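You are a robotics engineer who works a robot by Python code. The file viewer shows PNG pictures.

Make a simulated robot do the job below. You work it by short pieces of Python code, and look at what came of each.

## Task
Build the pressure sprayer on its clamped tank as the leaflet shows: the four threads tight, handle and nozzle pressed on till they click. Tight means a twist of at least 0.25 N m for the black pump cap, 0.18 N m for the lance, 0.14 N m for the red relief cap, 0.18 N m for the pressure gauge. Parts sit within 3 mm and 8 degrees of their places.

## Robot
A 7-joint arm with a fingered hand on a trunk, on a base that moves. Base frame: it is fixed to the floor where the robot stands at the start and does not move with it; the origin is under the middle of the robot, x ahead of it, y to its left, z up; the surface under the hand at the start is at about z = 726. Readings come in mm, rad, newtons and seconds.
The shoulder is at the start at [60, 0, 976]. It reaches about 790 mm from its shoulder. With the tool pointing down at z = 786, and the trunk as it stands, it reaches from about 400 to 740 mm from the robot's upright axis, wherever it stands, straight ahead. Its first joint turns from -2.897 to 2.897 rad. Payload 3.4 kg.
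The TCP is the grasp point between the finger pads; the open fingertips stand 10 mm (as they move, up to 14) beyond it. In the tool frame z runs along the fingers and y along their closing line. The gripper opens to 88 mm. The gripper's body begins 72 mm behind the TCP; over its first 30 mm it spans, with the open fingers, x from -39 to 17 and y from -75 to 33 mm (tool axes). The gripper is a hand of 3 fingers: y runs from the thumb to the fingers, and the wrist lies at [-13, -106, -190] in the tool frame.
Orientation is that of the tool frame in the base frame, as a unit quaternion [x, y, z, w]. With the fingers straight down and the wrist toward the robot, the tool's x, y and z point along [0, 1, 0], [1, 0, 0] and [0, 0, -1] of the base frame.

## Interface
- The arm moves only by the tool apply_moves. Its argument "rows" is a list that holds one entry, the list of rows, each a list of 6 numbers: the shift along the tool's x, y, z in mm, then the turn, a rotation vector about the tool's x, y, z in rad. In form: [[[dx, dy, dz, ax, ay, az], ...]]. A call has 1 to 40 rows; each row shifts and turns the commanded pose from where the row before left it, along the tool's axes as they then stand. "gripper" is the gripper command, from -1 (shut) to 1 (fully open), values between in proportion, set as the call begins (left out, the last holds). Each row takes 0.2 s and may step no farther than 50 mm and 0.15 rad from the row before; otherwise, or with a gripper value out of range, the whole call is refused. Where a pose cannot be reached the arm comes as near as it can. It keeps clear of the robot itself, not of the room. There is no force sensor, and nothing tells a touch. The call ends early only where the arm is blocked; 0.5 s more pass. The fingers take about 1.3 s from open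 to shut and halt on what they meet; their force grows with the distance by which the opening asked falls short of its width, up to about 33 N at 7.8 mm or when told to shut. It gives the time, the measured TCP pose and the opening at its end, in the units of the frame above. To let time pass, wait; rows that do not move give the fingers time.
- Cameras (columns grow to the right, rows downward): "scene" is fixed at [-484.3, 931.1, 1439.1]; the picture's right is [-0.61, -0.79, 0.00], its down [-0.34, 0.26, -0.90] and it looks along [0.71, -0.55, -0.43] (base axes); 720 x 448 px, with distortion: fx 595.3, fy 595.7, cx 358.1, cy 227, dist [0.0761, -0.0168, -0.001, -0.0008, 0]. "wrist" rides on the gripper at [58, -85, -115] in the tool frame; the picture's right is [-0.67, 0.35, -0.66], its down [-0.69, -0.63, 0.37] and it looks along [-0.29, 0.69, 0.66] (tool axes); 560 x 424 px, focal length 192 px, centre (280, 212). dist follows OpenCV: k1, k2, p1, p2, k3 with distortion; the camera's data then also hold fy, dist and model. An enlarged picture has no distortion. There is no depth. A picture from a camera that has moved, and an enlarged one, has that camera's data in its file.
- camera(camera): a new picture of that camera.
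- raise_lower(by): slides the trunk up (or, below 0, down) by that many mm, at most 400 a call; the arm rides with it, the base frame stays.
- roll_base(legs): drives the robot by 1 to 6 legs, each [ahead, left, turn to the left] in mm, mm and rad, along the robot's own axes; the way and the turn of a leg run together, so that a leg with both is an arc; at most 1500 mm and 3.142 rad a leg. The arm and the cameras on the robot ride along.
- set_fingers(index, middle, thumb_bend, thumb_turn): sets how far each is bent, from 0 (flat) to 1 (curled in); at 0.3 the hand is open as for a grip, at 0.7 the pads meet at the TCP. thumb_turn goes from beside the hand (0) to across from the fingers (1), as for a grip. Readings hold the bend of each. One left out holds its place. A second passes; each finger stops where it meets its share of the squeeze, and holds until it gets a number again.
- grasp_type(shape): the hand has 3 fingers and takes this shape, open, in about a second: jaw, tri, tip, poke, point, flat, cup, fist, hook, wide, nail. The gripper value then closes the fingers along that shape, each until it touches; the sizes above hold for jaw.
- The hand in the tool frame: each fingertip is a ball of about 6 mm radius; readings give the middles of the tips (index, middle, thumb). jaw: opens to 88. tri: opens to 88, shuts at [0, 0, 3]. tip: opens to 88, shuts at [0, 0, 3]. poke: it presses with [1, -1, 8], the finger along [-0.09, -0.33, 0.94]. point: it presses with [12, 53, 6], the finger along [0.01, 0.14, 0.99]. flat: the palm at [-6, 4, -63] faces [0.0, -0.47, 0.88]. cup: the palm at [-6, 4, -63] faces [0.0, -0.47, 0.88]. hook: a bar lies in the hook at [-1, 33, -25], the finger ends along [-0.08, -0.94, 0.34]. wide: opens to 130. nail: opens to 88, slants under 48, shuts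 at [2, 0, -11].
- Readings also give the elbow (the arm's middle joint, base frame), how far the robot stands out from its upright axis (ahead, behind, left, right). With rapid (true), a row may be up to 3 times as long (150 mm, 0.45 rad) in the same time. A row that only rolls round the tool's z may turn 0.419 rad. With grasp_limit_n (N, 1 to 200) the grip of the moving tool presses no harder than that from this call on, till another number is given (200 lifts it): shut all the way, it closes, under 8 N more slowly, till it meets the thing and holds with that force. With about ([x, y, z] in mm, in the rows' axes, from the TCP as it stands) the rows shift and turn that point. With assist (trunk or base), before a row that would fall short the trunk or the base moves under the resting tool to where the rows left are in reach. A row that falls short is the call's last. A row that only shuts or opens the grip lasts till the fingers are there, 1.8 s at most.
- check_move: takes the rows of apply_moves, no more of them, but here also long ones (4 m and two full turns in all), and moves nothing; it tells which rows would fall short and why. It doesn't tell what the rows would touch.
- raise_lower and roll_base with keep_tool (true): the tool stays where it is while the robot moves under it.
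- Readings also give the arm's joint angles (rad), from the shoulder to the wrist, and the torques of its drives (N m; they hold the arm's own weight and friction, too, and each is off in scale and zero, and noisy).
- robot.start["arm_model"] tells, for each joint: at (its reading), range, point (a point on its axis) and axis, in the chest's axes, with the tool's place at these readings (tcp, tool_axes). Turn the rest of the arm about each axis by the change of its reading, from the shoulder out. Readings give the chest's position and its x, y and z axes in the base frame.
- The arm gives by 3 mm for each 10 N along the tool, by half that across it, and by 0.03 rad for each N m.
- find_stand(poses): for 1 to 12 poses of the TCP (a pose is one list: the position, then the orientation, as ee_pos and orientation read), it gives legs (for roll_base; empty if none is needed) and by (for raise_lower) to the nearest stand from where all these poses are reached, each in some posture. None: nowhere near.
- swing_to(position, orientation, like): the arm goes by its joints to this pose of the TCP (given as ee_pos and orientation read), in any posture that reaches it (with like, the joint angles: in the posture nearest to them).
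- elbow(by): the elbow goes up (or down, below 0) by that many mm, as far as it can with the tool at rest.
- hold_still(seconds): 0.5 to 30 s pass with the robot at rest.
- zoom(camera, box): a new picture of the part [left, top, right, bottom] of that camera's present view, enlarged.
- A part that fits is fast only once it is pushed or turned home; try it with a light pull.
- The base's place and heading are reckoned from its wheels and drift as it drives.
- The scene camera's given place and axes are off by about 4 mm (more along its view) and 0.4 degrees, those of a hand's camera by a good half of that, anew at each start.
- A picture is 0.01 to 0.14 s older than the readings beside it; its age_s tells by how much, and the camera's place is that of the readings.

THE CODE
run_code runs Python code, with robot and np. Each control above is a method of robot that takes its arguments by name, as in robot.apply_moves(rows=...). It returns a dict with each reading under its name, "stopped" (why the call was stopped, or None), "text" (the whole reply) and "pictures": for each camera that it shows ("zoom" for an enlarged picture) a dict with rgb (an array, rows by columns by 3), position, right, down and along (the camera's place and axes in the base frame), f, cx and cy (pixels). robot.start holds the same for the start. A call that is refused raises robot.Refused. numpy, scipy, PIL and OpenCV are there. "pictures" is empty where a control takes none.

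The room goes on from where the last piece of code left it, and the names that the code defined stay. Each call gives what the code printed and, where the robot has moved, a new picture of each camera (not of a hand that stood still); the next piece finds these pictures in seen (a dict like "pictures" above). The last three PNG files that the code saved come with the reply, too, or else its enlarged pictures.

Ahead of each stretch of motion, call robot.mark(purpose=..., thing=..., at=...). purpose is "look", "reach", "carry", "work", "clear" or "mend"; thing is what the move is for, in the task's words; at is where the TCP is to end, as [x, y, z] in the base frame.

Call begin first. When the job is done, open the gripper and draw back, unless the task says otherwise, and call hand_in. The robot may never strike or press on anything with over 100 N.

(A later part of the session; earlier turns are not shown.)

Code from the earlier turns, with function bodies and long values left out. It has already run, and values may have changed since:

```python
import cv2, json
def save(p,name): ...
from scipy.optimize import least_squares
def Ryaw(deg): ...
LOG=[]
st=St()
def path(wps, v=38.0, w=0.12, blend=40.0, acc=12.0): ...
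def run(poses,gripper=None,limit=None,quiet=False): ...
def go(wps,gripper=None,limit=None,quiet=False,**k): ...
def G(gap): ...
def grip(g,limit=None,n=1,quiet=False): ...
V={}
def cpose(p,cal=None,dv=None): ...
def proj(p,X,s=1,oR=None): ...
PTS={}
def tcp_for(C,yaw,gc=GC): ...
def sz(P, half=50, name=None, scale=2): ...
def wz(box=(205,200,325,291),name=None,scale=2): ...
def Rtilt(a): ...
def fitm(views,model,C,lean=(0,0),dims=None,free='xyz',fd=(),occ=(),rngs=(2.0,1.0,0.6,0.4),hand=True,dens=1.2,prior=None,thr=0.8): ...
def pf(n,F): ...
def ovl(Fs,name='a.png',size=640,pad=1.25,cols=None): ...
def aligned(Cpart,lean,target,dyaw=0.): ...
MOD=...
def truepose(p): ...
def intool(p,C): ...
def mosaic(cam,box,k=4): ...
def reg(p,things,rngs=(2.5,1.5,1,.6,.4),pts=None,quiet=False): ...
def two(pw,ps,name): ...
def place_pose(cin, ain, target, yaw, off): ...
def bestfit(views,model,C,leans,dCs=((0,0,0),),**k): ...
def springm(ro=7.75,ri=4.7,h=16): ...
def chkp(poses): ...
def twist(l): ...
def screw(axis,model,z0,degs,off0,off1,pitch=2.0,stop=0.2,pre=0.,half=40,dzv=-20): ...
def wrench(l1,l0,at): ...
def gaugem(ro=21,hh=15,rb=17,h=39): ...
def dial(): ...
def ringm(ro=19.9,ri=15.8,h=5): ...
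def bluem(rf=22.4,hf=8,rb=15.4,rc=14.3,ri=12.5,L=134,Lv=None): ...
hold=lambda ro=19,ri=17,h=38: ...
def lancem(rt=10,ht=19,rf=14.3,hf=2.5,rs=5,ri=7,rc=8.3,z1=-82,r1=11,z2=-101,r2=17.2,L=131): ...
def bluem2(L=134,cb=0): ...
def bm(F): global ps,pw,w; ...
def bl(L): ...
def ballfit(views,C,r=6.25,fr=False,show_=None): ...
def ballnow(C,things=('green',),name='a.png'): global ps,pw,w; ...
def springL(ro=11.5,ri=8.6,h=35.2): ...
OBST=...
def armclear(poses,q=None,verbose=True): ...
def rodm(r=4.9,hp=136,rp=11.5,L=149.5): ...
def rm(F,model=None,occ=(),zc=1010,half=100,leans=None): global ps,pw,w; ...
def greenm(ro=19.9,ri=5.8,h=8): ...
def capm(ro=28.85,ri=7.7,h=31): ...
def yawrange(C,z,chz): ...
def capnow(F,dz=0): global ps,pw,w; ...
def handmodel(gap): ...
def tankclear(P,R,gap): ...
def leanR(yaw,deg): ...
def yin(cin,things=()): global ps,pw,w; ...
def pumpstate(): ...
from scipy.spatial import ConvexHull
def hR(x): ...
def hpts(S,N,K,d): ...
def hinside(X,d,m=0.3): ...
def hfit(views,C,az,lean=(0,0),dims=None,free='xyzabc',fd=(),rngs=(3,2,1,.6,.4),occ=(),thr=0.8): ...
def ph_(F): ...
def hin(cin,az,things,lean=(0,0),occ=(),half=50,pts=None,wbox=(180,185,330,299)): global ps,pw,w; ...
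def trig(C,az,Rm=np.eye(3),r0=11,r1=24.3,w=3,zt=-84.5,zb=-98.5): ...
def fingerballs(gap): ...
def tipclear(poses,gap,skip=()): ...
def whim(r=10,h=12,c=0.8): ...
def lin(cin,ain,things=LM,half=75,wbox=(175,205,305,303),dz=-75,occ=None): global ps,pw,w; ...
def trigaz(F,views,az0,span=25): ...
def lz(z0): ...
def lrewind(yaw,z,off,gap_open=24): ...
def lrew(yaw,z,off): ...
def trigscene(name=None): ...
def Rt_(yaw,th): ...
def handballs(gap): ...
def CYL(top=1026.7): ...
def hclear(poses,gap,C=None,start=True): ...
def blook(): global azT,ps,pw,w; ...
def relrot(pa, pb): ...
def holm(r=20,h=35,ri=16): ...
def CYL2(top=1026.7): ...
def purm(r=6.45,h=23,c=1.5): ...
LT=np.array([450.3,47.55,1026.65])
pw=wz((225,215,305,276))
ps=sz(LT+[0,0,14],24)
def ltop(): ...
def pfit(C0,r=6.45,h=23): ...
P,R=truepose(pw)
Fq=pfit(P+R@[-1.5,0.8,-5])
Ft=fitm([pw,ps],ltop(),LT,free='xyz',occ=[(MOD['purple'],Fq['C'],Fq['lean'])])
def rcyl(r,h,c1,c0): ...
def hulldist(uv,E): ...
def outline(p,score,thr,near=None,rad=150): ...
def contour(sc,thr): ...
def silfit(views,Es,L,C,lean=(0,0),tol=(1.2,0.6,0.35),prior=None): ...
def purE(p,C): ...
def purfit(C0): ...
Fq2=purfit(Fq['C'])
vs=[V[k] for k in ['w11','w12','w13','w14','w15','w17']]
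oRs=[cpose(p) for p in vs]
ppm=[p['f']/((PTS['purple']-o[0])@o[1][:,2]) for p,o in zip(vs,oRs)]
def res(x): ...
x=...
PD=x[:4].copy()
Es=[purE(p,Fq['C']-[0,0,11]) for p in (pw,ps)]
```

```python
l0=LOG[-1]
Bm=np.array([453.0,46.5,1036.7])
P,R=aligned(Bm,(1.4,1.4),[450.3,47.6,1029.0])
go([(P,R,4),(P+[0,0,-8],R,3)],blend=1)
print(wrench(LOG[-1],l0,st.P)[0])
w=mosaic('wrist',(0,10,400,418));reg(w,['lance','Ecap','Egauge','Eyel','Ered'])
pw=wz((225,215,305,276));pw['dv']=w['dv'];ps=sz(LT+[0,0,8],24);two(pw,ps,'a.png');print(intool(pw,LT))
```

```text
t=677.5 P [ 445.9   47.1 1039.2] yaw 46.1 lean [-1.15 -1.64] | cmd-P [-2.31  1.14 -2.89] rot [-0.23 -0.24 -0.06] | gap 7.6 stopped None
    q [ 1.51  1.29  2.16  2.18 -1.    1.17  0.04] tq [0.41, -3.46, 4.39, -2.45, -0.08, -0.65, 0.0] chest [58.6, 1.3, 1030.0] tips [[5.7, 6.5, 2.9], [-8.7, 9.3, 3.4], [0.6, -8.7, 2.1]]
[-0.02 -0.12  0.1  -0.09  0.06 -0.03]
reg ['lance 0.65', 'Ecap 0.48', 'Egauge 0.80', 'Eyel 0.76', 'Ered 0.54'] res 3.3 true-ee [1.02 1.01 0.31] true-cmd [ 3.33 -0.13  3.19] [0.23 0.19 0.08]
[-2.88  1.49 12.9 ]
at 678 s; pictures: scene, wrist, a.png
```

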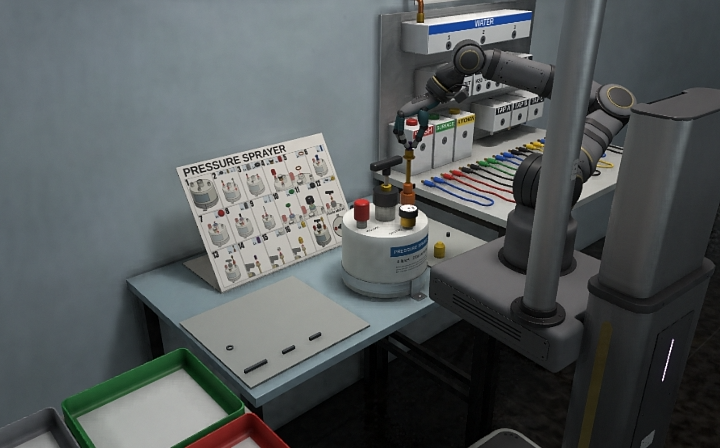

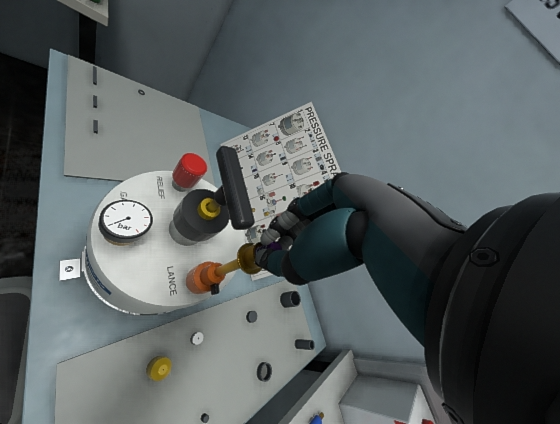

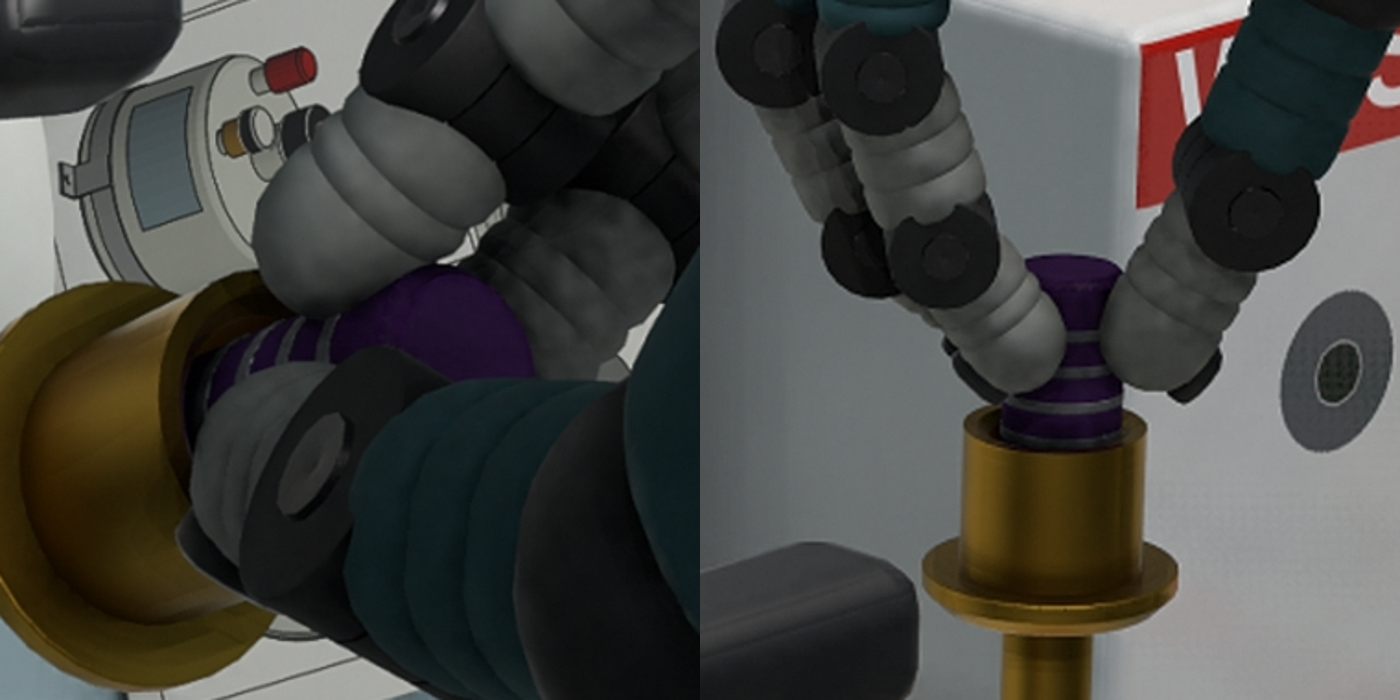

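```python
go([(st.cP+st.cR@[0,0.7,0]+[0,0,-3.3],st.cR,2)],quiet=True)
print(wrench(LOG[-1],l0,st.P)[0])
robot.mark(purpose='clear',thing='purple filter',at=[450,40,1060])
grip(G(22))
pw=wz((225,215,305,276));pw['dv']=w['dv'];ps=sz(LT+[0,0,8],24);two(pw,ps,'a.png')
m=[(0,5.2,-0.4,0,'t'),(0,6.45,-12,-1.4,'s')]
Fq=max([fitm([ps],m,LT+[0,0,dz],free='z',occ=[(ltop(),LT)],rngs=(1.5,1,.6,.4)) for dz in (5,7,9,11,13)],key=lambda F:F['inl'][0]);pf('filter',Fq);ovl([Fq],'b.png',500,pad=2)
```

```text
[ 4.21  1.93  3.05 -0.65  0.98  0.25]
 t=679.8 P [ 447.3   48.5 1036.9] yaw 46.1 lean [-1.15 -1.64] | cmd-P [-3.22  0.24 -3.86] rot [-0.23 -0.24 -0.06] | gap 21.9 stopped None
    q [ 1.51  1.29  2.15  2.19 -1.01  1.16  0.04] tq [0.15, -3.63, 4.77, -2.67, -0.01, -0.68, 0.0] chest [58.6, 1.3, 1030.0] tips [[4.7, 17.0, 3.2], [-9.9, 16.1, 3.4], [0.2, -17.6, 2.0]]
filter C [ 450.3    47.55 1034.72] lean [0. 0.] {} inl [0.54]
at 680 s; pictures: scene, wrist, a.png, b.png
```

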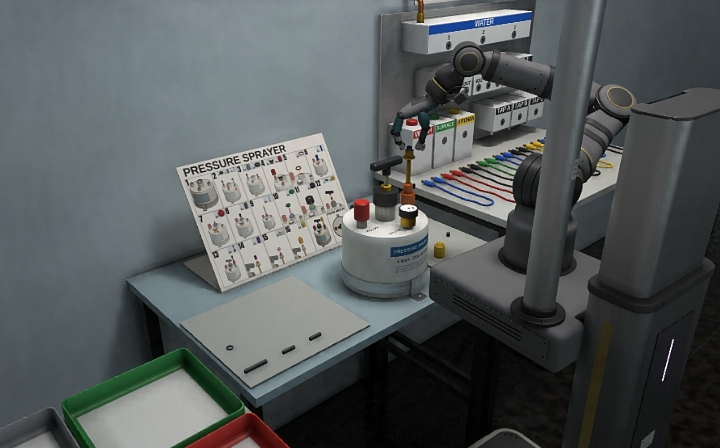

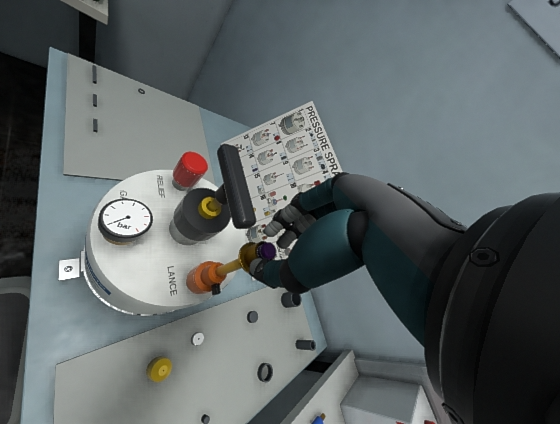

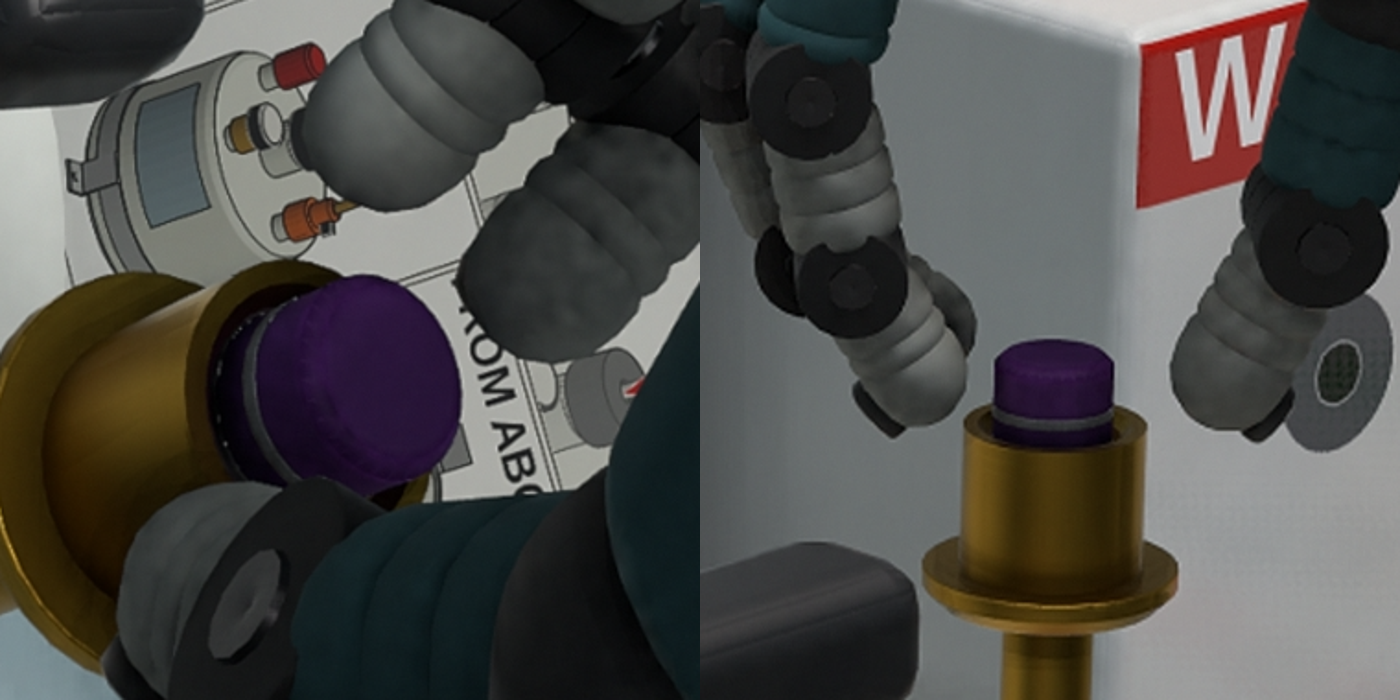

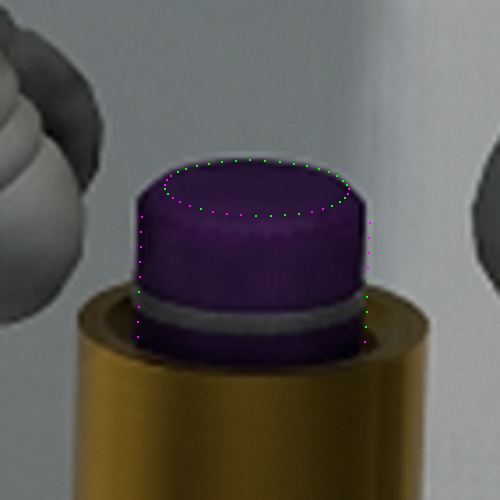

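```python
def CYL3(top):
    C=CYL2(top);C.pop('purple');return C
gcw=np.array([-1.7,0.3,3]);yw=46
Pg=tcp_for(PTS['white']-[0,0,5.0],yw,gcw)-[2.5,0.5,2.5]
wps=[(st.cP+[0,0,22],st.cR,12),([492,-28,1050],yw),(Pg+[0,0,120],yw),(Pg+[0,0,19],yw,30)]
ps_=path(wps,blend=[11,40,30]);print(len(ps_),Pg);chkp(ps_+[(Pg,Ryaw(yw))]);hclear(ps_+[(Pg,Ryaw(yw))],32,CYL3(1034.8));OBST['lanceT']=(450.3,47.55,14,1035);armclear(ps_+[(Pg,Ryaw(yw))])
robot.mark(purpose='reach',thing='white cap',at=[float(x) for x in Pg+[2.5,0.5,2.5]])
run(ps_,gripper=G(32))
w=mosaic('wrist',(0,10,400,418));reg(w,['white'],pts={});V['w18']=w
pw=wz((205,215,305,291));pw['dv']=w['dv'];Fp=fitm([pw],MOD['white'],PTS['white'],free='xy');pf('white',Fp);print(intool(pw,Fp['C']))
Fq=fitm([pw],MOD['white'],PTS['white'],free='xyz');print(intool(pw,Fq['C']),Fq['inl']);ovl([Fp],'a.png',600,pad=2);save(w,'b.png')
```

```text
15 [497.65 -39.93 734.4 ]
every row is in reach

{'ltop': (2.7, 0), 'flange': (17.3, 0), 'stem': (23.5, 0), 'lneck': (61.8, 9), 'lbase': (56.4, 10), 'trig': (55.4, 10), 'pump': (79.9, 0), 'gauge': (121.8, 0), 'tank': (36.5, 10), 'bar': (9.9, 0), 'holder': (184.5, 15), 'white': (4.2, 15), 'nozzle': (13.4, 15)}
{'red': (192, 0, 18), 'gauge': (134, 15, 17), 'pump': (112, 9, 18), 'lanceport': (66, 15, 18), 'tank': (43, 11, 18), 'handleA': (91, 0, 18), 'handleB': (80, 0, 18), 'handleC': (110, 0, 18), 'lanceT': (57, 0, 19), 'holder': (204, 15, 18)} q [ 1.29  1.14  0.97  2.06 -0.85  0.27 -0.72]
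 t=683.3 P [501.5 -39.2 756.9] yaw 46.1 lean [ 0.21 -0.09] | cmd-P [-3.85 -0.73 -3.5 ] rot [-0.09 -0.21 -0.1 ] | gap 32.2 stopped None
    q [ 1.55  1.68  1.36  2.08 -1.56  0.83 -0.35] tq [0.34, -4.44, 5.68, 1.65, 0.05, -0.68, 0.05] chest [58.6, 1.1, 1029.8] tips [[5.1, 21.6, 2.2], [-8.7, 22.2, 3.2], [0.1, -22.3, 1.3]]
reg ['white 0.85'] res 0.2 true-ee [-0.41  0.22 -0.46] true-cmd [3.44 0.95 3.04] [0.07 0.21 0.3 ]
white C [501.54 -40.39 738.9 ] lean [0. 0.] {} inl [0.85]
[-1.36 -0.67 17.53]
[-1.3  -0.77 17.38] [0.86]
at 683 s; pictures: scene, wrist, a.png, b.png
```

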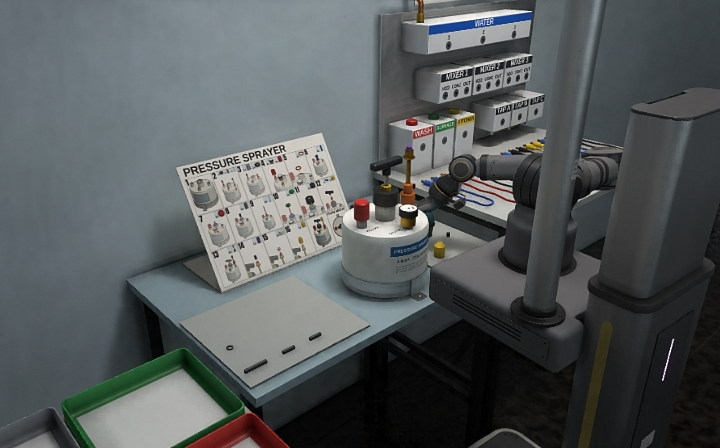

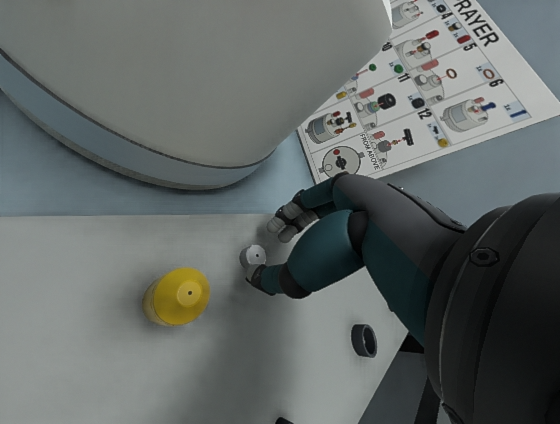

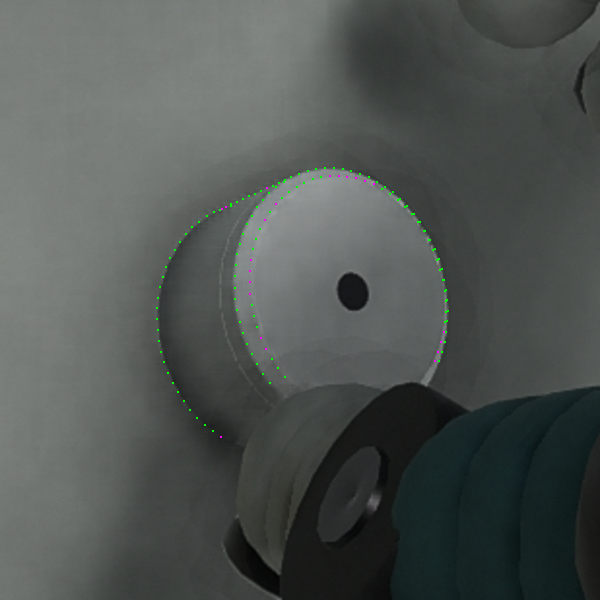

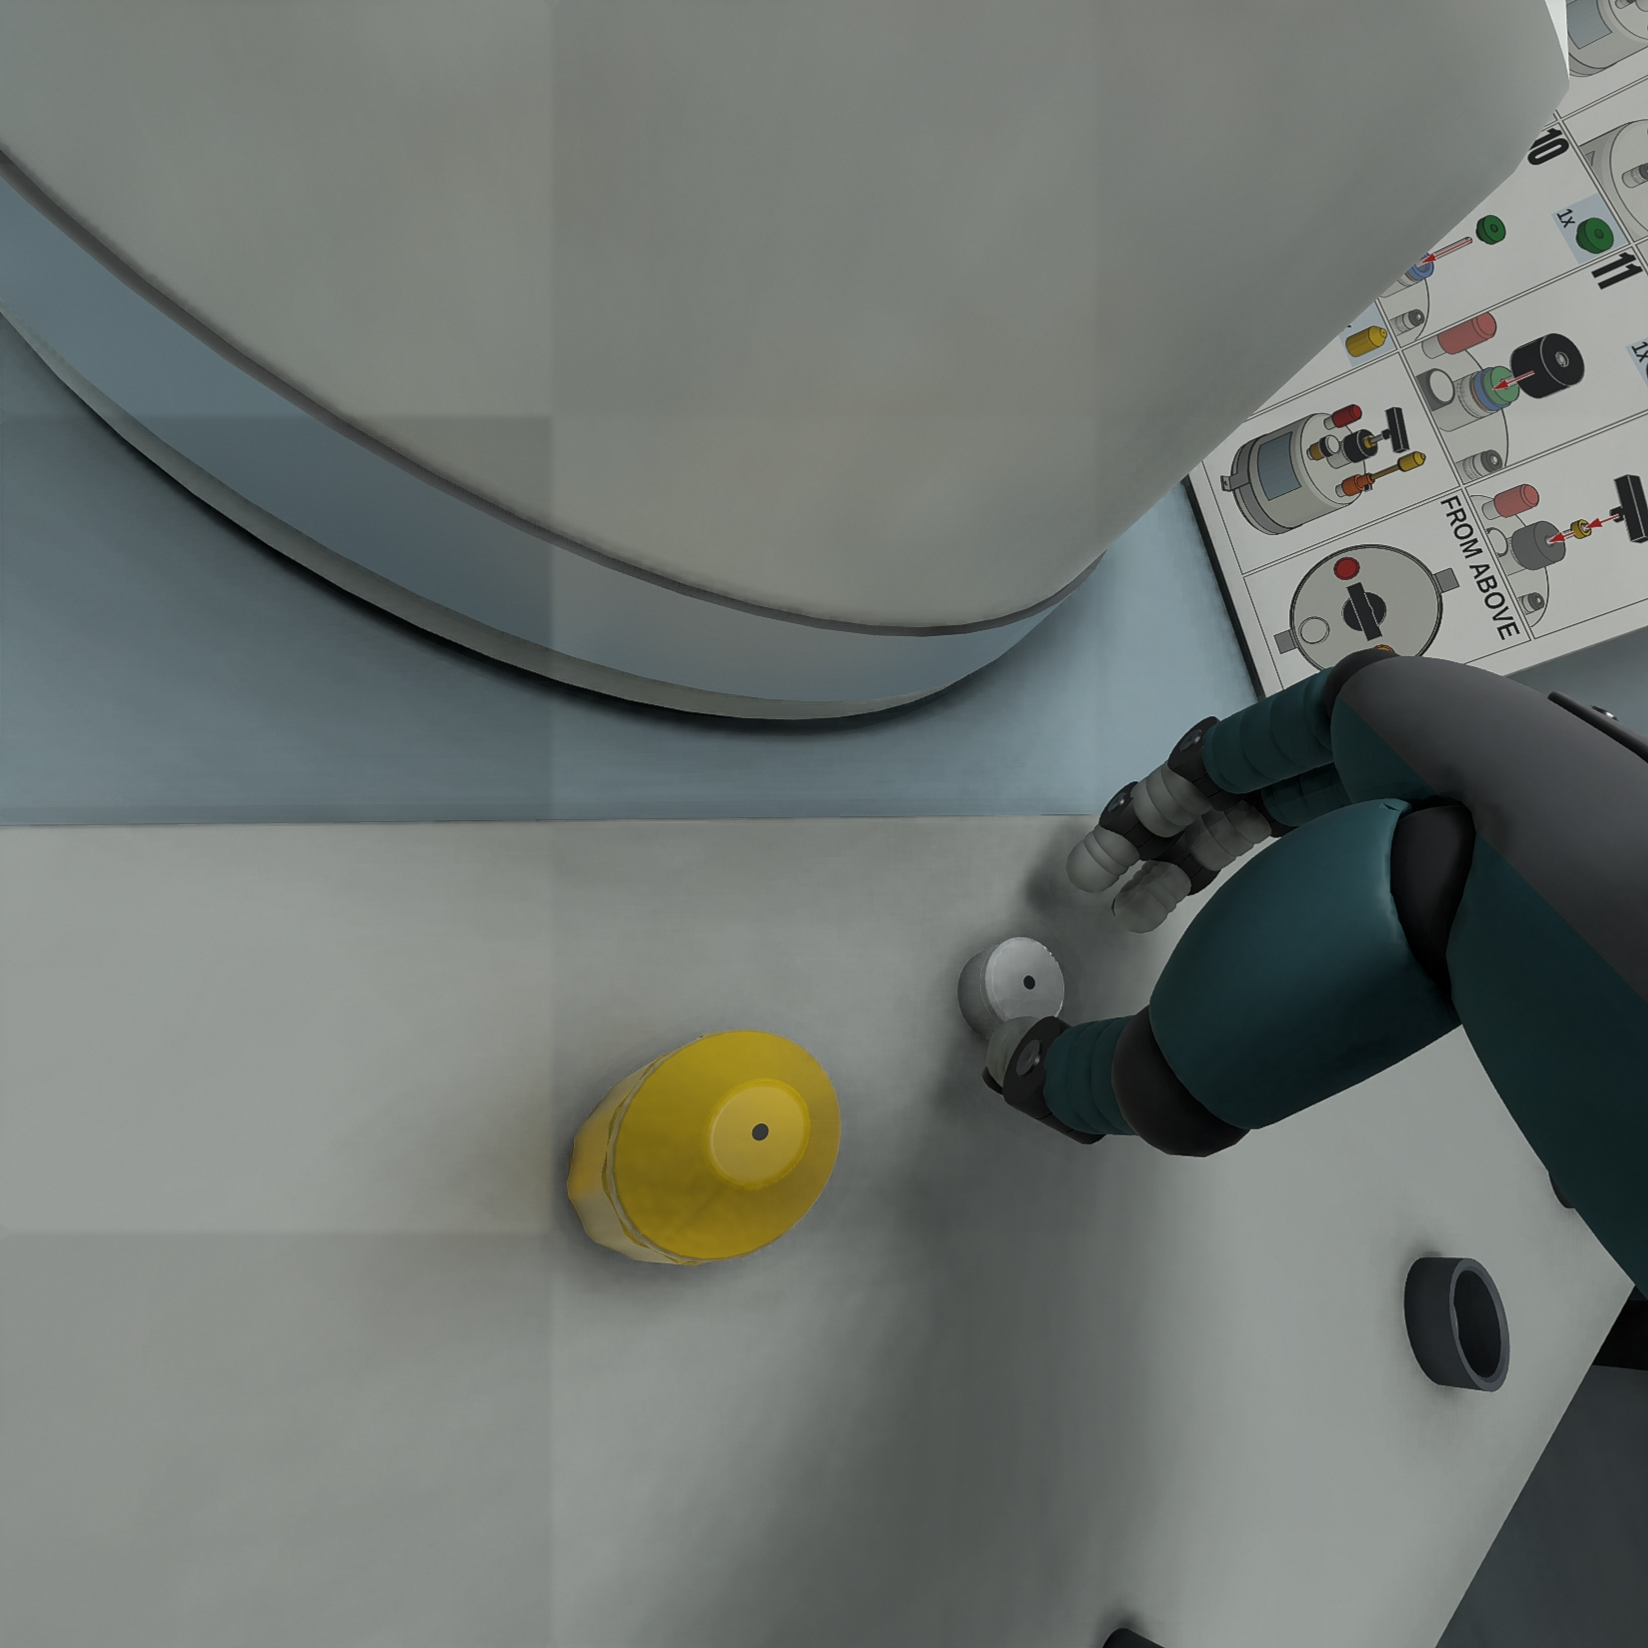

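```python
P=st.cP+st.cR@[0.3,-1.0,0]+[0,0,-20.0]
go([(P+[0,0,8],st.cR,8),(P,st.cR,4)],blend=3)
pw=wz((215,205,315,281));pw['dv']=w['dv'];Fq=fitm([pw],MOD['white'],PTS['white'],free='xyz');print(intool(pw,Fq['C']),Fq['inl'])
ci=intool(pw,Fq['C'])
if abs(ci[0]+1.7)<1.5 and abs(ci[1]-0.3)<1.5 and ci[2]<-1.5:
    grip(G(12.5),limit=11)
    robot.mark(purpose='carry',thing='white cap',at=[450,47,1036])
    go([(st.cP+[0,0,16],st.cR,7)])
    pw=wz((215,205,315,281));pw['dv']=w['dv'];P,R=truepose(pw)
    Fq=bestfit([pw],MOD['white'],P+R@[-1.7,0.3,-3],[(0,0),(3,0),(-3,0),(0,3),(0,-3)],prior=[3,3,1,8,8]);pf('white',Fq);cinW=intool(pw,Fq['C']);ainW=R.T@Fq['R'][:,2];print(cinW,np.degrees(ainW[:2]))
ovl([Fq],'a.png',700,pad=2.0)
```

```text
t=684.5 P [498.8 -39.6 737. ] yaw 46.1 lean [ 0.21 -0.09] | cmd-P [-2.06 -0.85 -3.6 ] rot [-0.09 -0.21 -0.1 ] | gap 32.2 stopped None
    q [ 1.55  1.7   1.3   2.06 -1.59  0.79 -0.36] tq [-0.01, -4.38, 5.46, 1.4, 0.05, -0.67, -0.01] chest [58.7, 1.1, 1029.8] tips [[5.1, 21.6, 2.2], [-8.7, 22.2, 3.2], [0.1, -22.3, 1.3]]
[-2.29  1.22 -2.31] [0.87]
 t=686.2 P [498.7 -39.6 736.9] yaw 46.1 lean [ 0.21 -0.09] | cmd-P [-1.96 -0.85 -3.5 ] rot [-0.09 -0.21 -0.1 ] | gap 14.9 stopped None
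    q [ 1.55  1.7   1.3   2.06 -1.59  0.79 -0.36] tq [0.21, -4.6, 5.82, 1.62, 0.1, -0.57, 0.04] chest [58.6, 1.1, 1029.8] tips [[4.9, 10.7, 2.8], [-9.2, 13.3, 3.3], [0.3, -12.7, 1.5]]
 t=687.3 P [499.3 -40.4 752. ] yaw 46.1 lean [ 0.21 -0.09] | cmd-P [-2.56 -0.05 -2.6 ] rot [-0.09 -0.21 -0.1 ] | gap 14.8 stopped None
    q [ 1.55  1.69  1.35  2.07 -1.57  0.82 -0.35] tq [0.43, -4.88, 6.15, 1.79, 0.16, -0.48, 0.02] chest [59.8, 0.2, 1029.8] tips [[4.9, 10.7, 2.8], [-8.6, 13.6, 3.0], [0.5, -13.9, 2.7]]
white C [501.54 -43.09 755.65] lean [2.88 0.6 ] {} inl [0.91]
[-3.68 -0.29 -3.48] [-1.39  2.35]
at 687 s; pictures: scene, wrist, a.png
```

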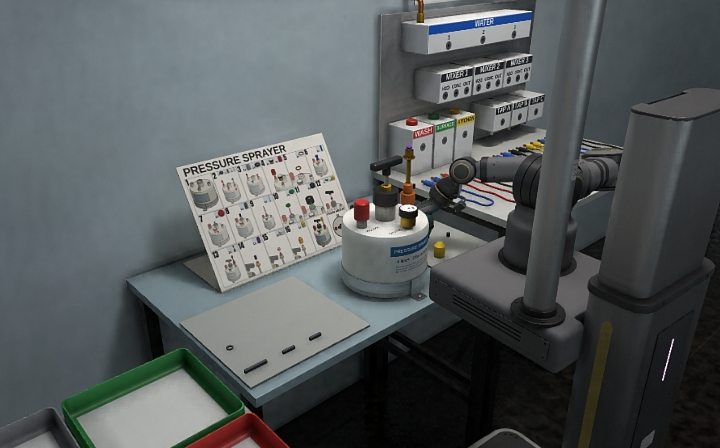

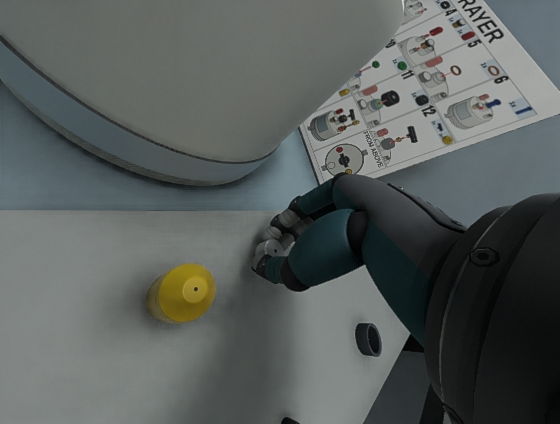

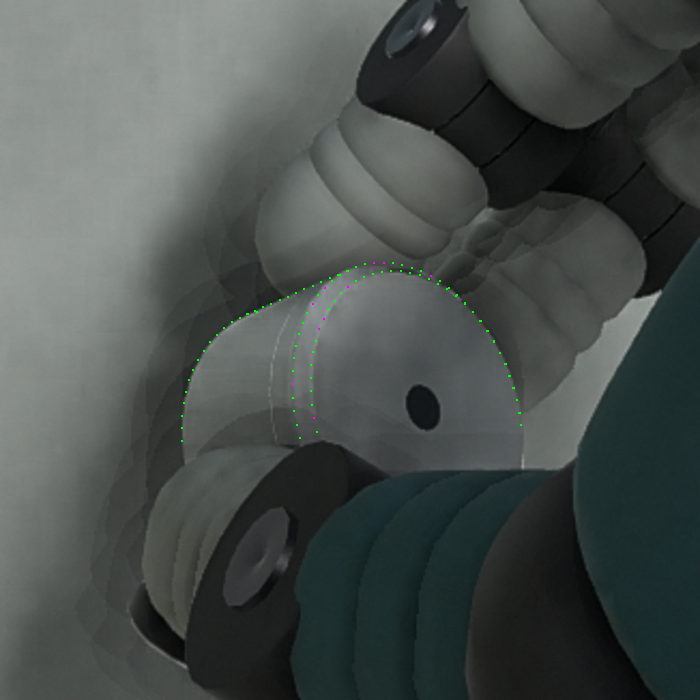

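```python
Ph,Rh=place_pose(cinW,ainW,LT+[0,0,8+6+12],46,np.array([3.4,0.4,3.2]))
wps=[([495,-38,1000],46),(Ph+[28,-48,20],46),(Ph+[0,0,15],Rh,18),(Ph,Rh,7)]
ps_=path(wps,v=36,blend=[35,25,8],acc=10);print(len(ps_),Ph);chkp(ps_);hclear(ps_,14,CYL3(1034.8))
run(ps_)
def win(model,cin,ain,leans=((0,0),(3,0),(-3,0),(0,3),(0,-3)),half=24,dzs=-10,wbox=(215,205,315,281),occ=(),h=12):
    global w,pw,ps
    w=mosaic('wrist',(0,10,400,418));reg(w,['lance','Ecap','Egauge','Eyel','Ered']);P,R=truepose(w);C=P+R@cin;l=np.degrees((R@ain)[:2])
    pw=wz(wbox);pw['dv']=w['dv'];ps=sz(C+[0,0,dzs],half)
    F=bestfit([pw,ps],model,C,[l+d for d in leans],rngs=(2,1.5,1,.6,.4),occ=occ,thr=0.6);F['cin']=intool(pw,F['C']);F['ain']=R.T@F['R'][:,2];F['B']=F['C']-h*F['R'][:,2]
    pf('held',F);print('  bottom',F['B'],'in tool',F['cin'],np.degrees(F['ain'][:2]));return F
F=win(MOD['white'],cinW,ainW);ovl([F],'a.png',800,pad=2.0)
```

```text
17 [ 444.61   49.96 1045.89]
every row is in reach

{'ltop': (2.5, 16), 'flange': (26.0, 16), 'stem': (30.8, 16), 'lneck': (61.4, 4), 'lbase': (55.5, 4), 'trig': (54.6, 4), 'pump': (90.7, 16), 'gauge': (129.0, 16), 'tank': (36.7, 3), 'bar': (20.3, 16), 'holder': (188.5, 0), 'white': (3.3, 0), 'nozzle': (20.8, 0)}
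 t=692.3 P [ 448.4   49.7 1050.5] yaw 46.0 lean [-2.39 -1.01] | cmd-P [-3.79  0.26 -4.61] rot [-0.29 -0.24  0.04] | gap 12.8 stopped None
    q [ 1.5   1.27  2.18  2.17 -1.    1.18  0.05] tq [0.14, -3.54, 4.63, -3.08, 0.0, -0.64, 0.02] chest [58.3, 0.2, 1031.4] tips [[4.9, 10.7, 2.8], [-9.1, 12.4, 3.3], [0.5, -13.9, 2.7]]
reg ['lance 0.65', 'Ecap 0.51', 'Egauge 0.82', 'Eyel 0.74', 'Ered 0.57'] res 3.2 true-ee [ 0.27  0.32 -1.31] true-cmd [4.06 0.06 3.3 ] [0.18 0.35 0.05]
held C [ 451.45   46.23 1052.95] lean [-1.48  0.93] {} inl [0.92, 0.78]
  bottom [ 451.76   46.03 1040.96] in tool [-4.7  -0.66 -3.71] [0.7  1.88]
at 692 s; pictures: scene, wrist, a.png
```

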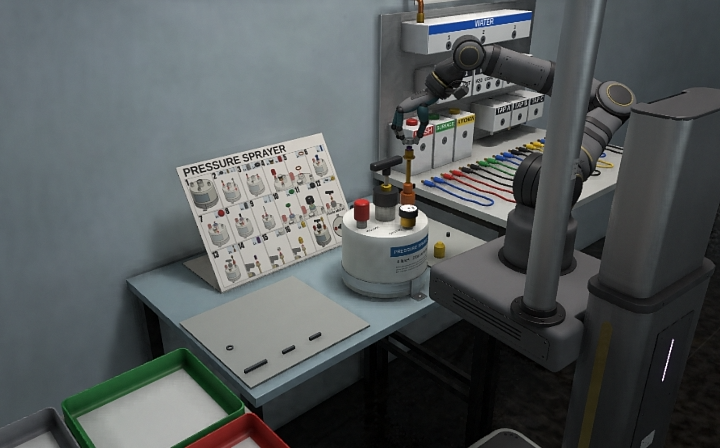

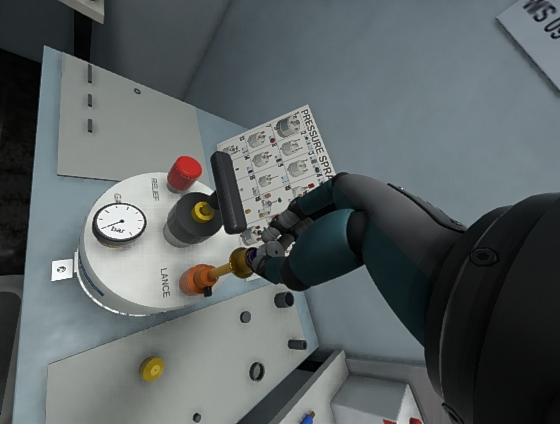

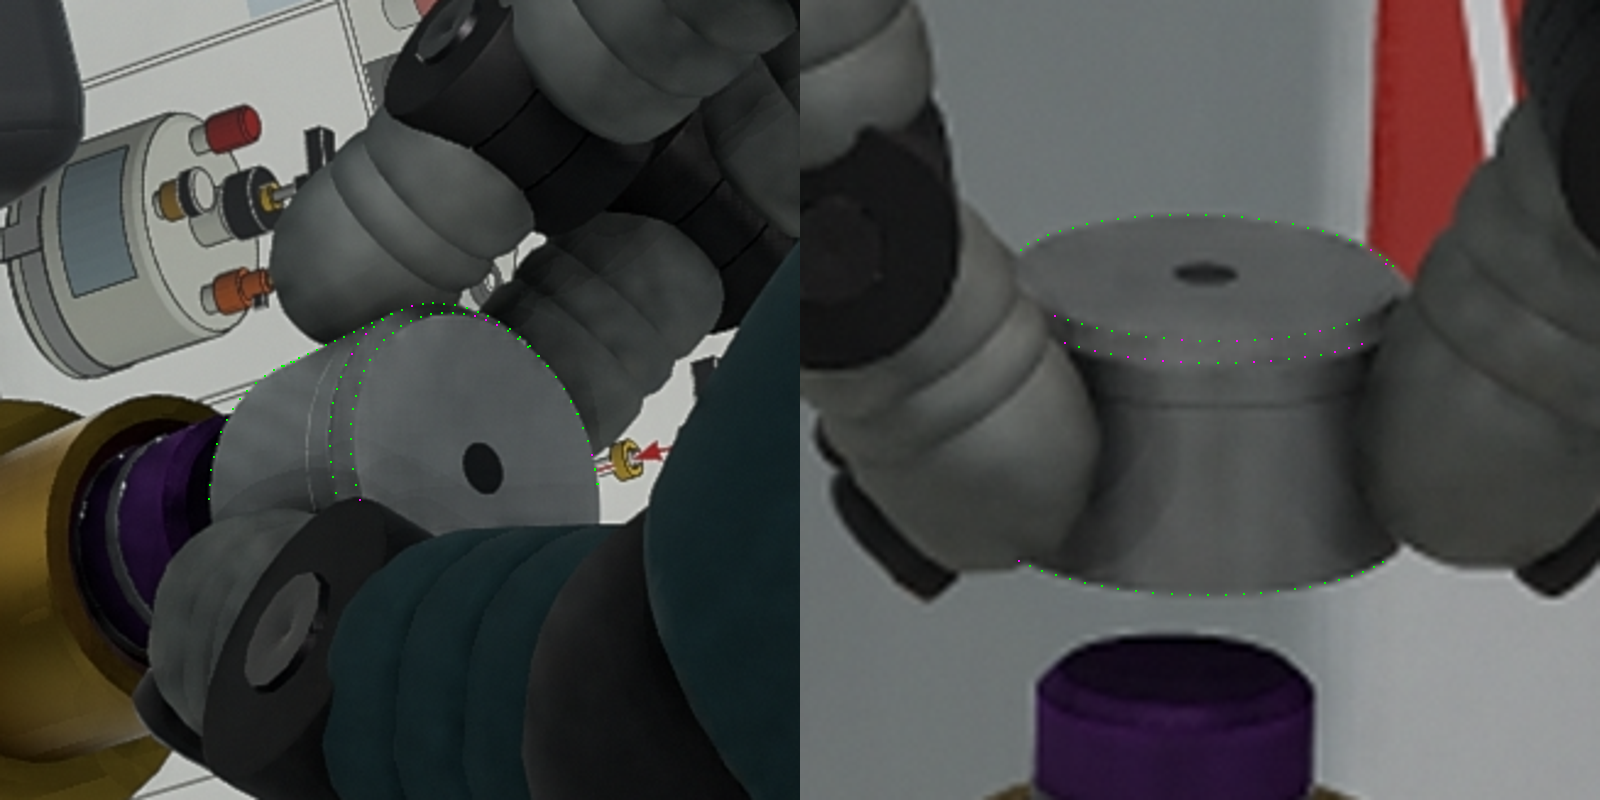

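```python
l0=LOG[-1]
P,R=aligned(F['B'],F['lean'],[450.45,47.6,1036.8])
go([(P,R,3),(P+[0,0,-8.8],R,3)],blend=1)
print(wrench(LOG[-1],l0,st.P)[0])
F=win(MOD['white'],F['cin'],F['ain']);ovl([F],'a.png',800,pad=2.0)
```

```text
t=694.3 P [ 446.8   50.1 1037. ] yaw 46.0 lean [-0.84 -1.76] | cmd-P [-3.36  1.34 -3.82] rot [-0.11 -0.31 -0.09] | gap 11.5 stopped None
    q [ 1.51  1.29  2.15  2.19 -1.    1.16  0.05] tq [0.3, -3.57, 4.7, -2.62, 0.0, -0.52, 0.02] chest [58.3, 0.2, 1031.4] tips [[4.7, 9.6, 4.1], [-8.8, 12.1, 4.3], [0.6, -15.0, 3.1]]
[-2.22 -0.23 -0.86  0.03 -0.39 -0.19]
reg ['lance 0.65', 'Ecap 0.49', 'Egauge 0.77', 'Eyel 0.77', 'Ered 0.56'] res 3.3 true-ee [-0.17  0.24 -0.59] true-cmd [ 3.19 -1.1   3.23] [0.21 0.32 0.13]
held C [ 449.3    46.14 1039.71] lean [ 0.73 -0.99] {} inl [0.87, 0.86]
  bottom [ 449.15   46.34 1027.72] in tool [-4.8  -1.07 -3.4 ] [-0.51  1.72]
at 694 s; pictures: scene, wrist, a.png
```

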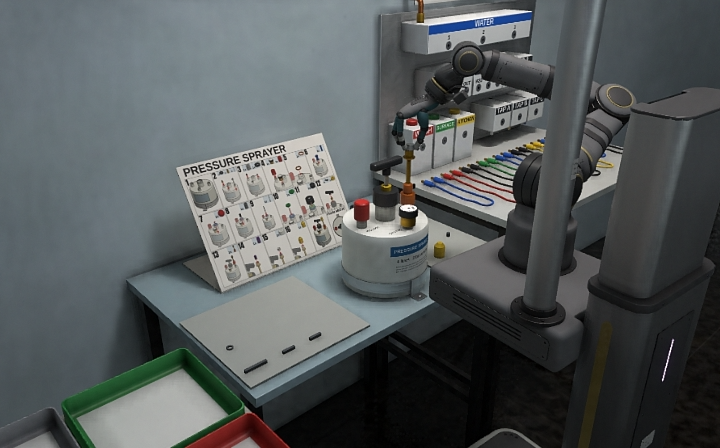

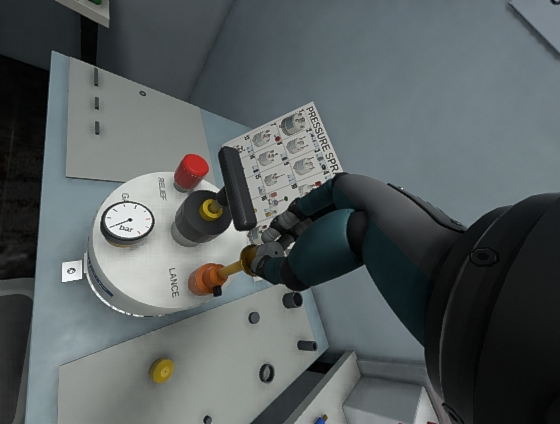

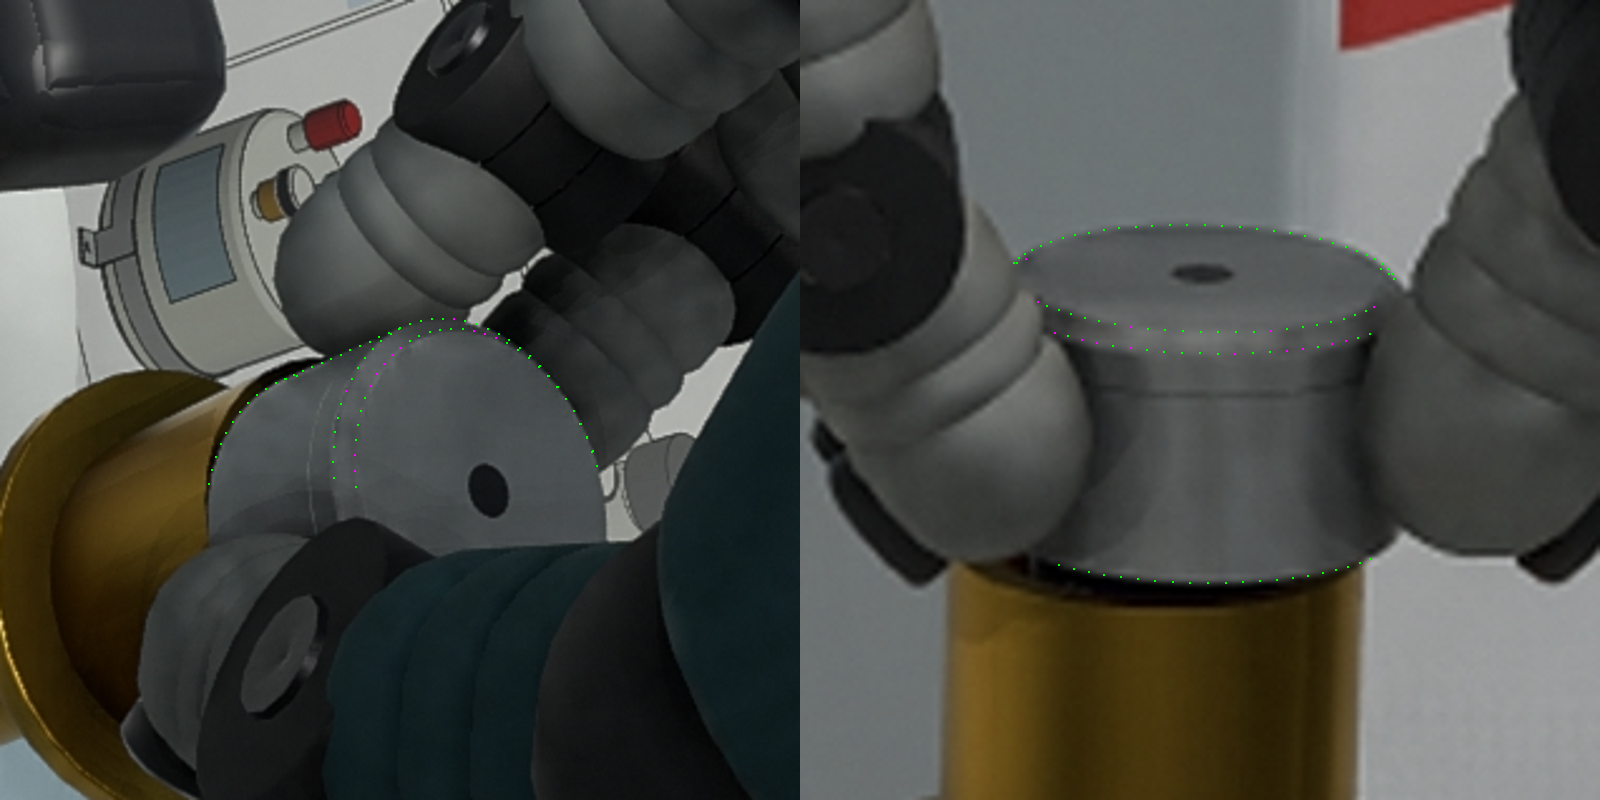

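```python
go([(st.cP+[1.1,1.25,-0.3],st.cR,2),(st.cP+[1.1,1.25,-1.1],st.cR,1.5)],blend=0,quiet=True)
F=win(MOD['white'],F['cin'],F['ain'])
if np.hypot(*(F['B']-LT)[:2])<0.9 and F['B'][2]<1027.6:
    robot.mark(purpose='clear',thing='white cap',at=[448,45,1060])
    grip(G(32))
    F=win(MOD['white'],F['cin'],F['ain'])
ovl([F],'a.png',800,pad=2.0)
```

```text
reg ['lance 0.66', 'Ecap 0.49', 'Egauge 0.83', 'Eyel 0.75', 'Ered 0.55'] res 3.2 true-ee [ 0.53  0.94 -1.35] true-cmd [ 3.   -0.56  3.46] [0.09 0.52 0.13]
held C [ 450.07   47.52 1038.73] lean [-0.62 -0.77] {} inl [0.79, 0.71]
  bottom [ 450.21   47.68 1026.74] in tool [-4.99 -1.47 -3.3 ] [0.67 0.71]
 t=696.4 P [ 447.    51.2 1036.8] yaw 46.0 lean [-0.69 -1.7 ] | cmd-P [-2.46  1.49 -4.72] rot [-0.04 -0.46 -0.09] | gap 33.1 stopped None
    q [ 1.5   1.28  2.14  2.19 -1.01  1.16  0.05] tq [0.21, -3.83, 4.71, -2.94, 0.01, -0.66, 0.01] chest [58.3, 0.2, 1031.4] tips [[5.4, 21.6, 2.8], [-9.2, 21.8, 3.5], [-0.6, -23.0, 2.4]]
reg ['lance 0.63', 'Ecap 0.51', 'Egauge 0.85', 'Eyel 0.75', 'Ered 0.56'] res 3.4 true-ee [ 0.52  0.92 -1.47] true-cmd [ 2.99 -0.57  3.25] [0.11 0.5  0.1 ]
held C [ 450.21   47.52 1038.79] lean [ 0.02 -0.19] {} inl [0.8, 0.65]
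  bottom [ 450.2    47.56 1026.79] in tool [-5.08 -1.35 -3.57] [0.62 1.6 ]
at 696 s; pictures: scene, wrist, a.png
```

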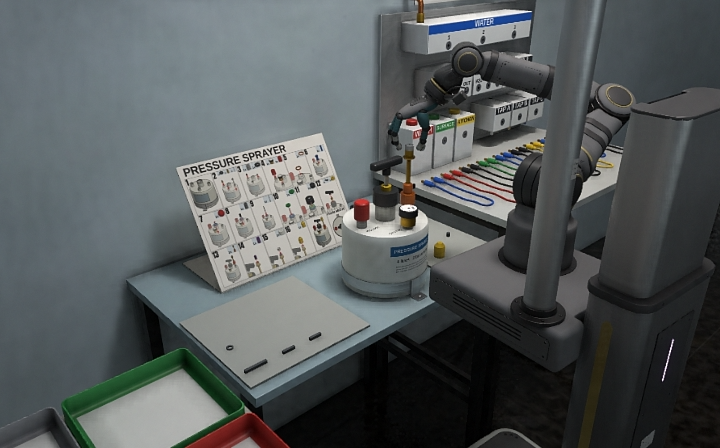

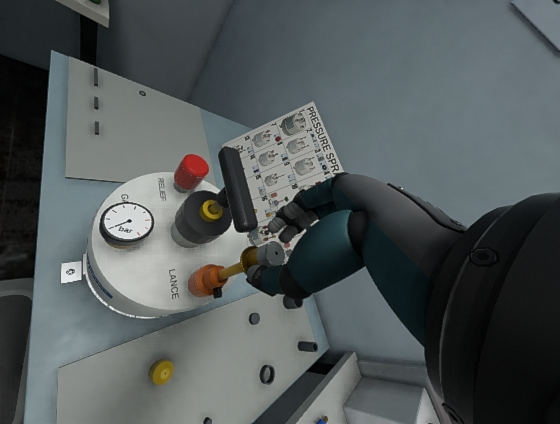

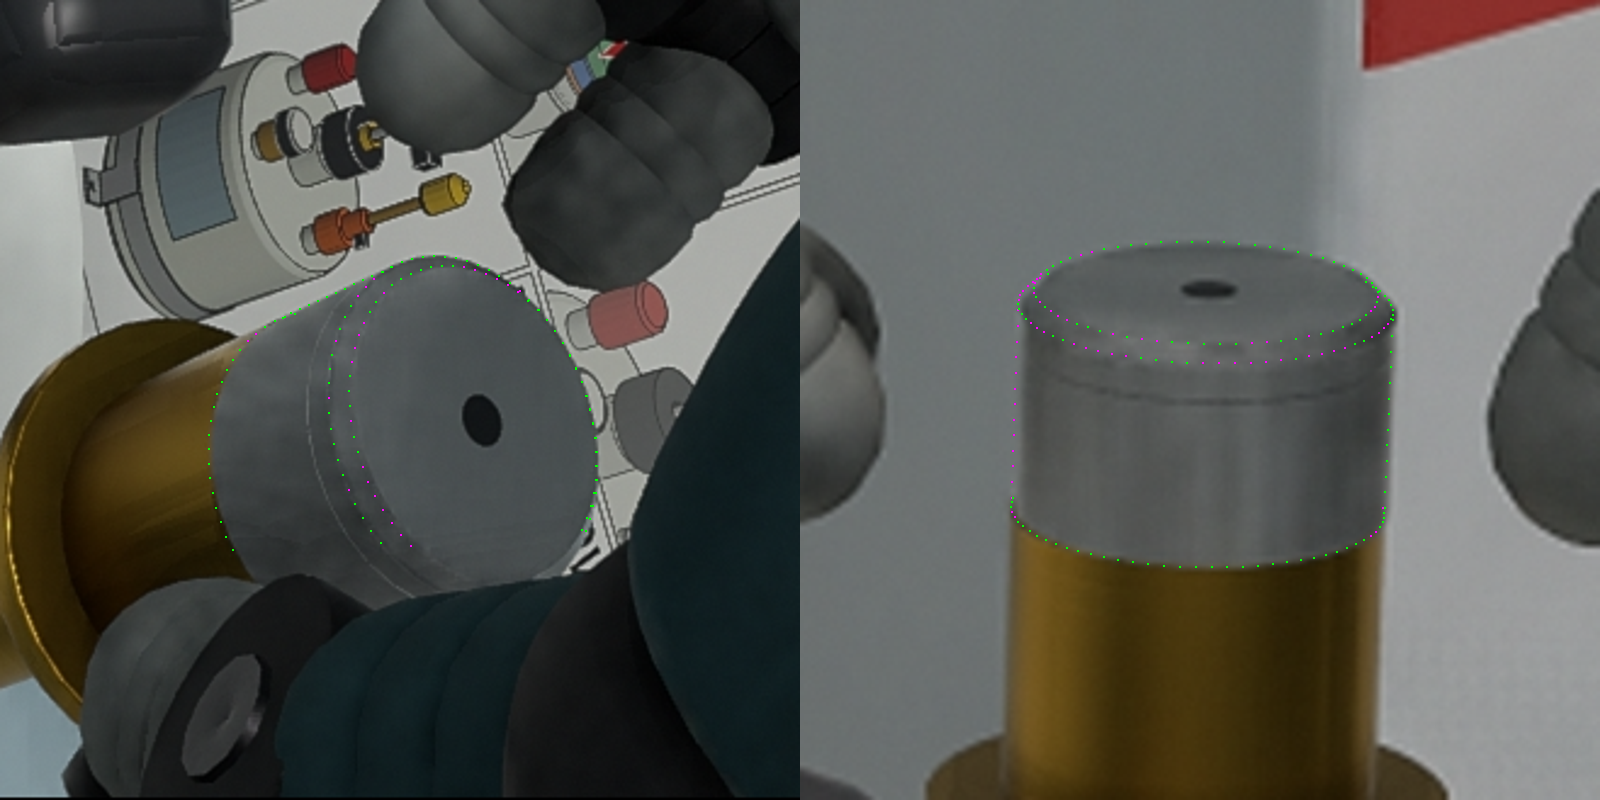

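```python
pn=sz(PTS['nozzle']-[0,0,18],30)
def nozm(r=14.5,rt=6,zc=-6.5,h=38): return [(0,rt,-0.3,0,'t'),(0,r,-h,zc,'tsb')]
vs=[pn,V['w18'],V['w16'],w]
Fn=fitm(vs,nozm,PTS['nozzle'],dims=dict(r=14.5,rt=6,zc=-6.5,h=38),free='xyz',fd=('r','rt','zc','h'),hand=False,rngs=(3,2,1.5,1,.6,.4));pf('nozzle',Fn);ovl([Fn],'a.png',480,pad=1.3)
Fn2=fitm([pn],nozm,Fn['C'],dims=Fn['dims'],free='xz',fd=('r','zc','h'),hand=False);pf('scene only',Fn2);ovl([Fn2],'b.png',700)
```

```text
nozzle C [437.85 -57.88 765.25] lean [0. 0.] {'r': 13.62, 'rt': 5.63, 'zc': -8.5, 'h': 37.96} inl [0.66, 0.47, 0.37, 0.45]
scene only C [437.61 -57.88 765.45] lean [0. 0.] {'r': 13.81, 'rt': 5.63, 'zc': -8.58, 'h': 37.89} inl [0.71]
at 696 s; pictures: a.png, b.png
```

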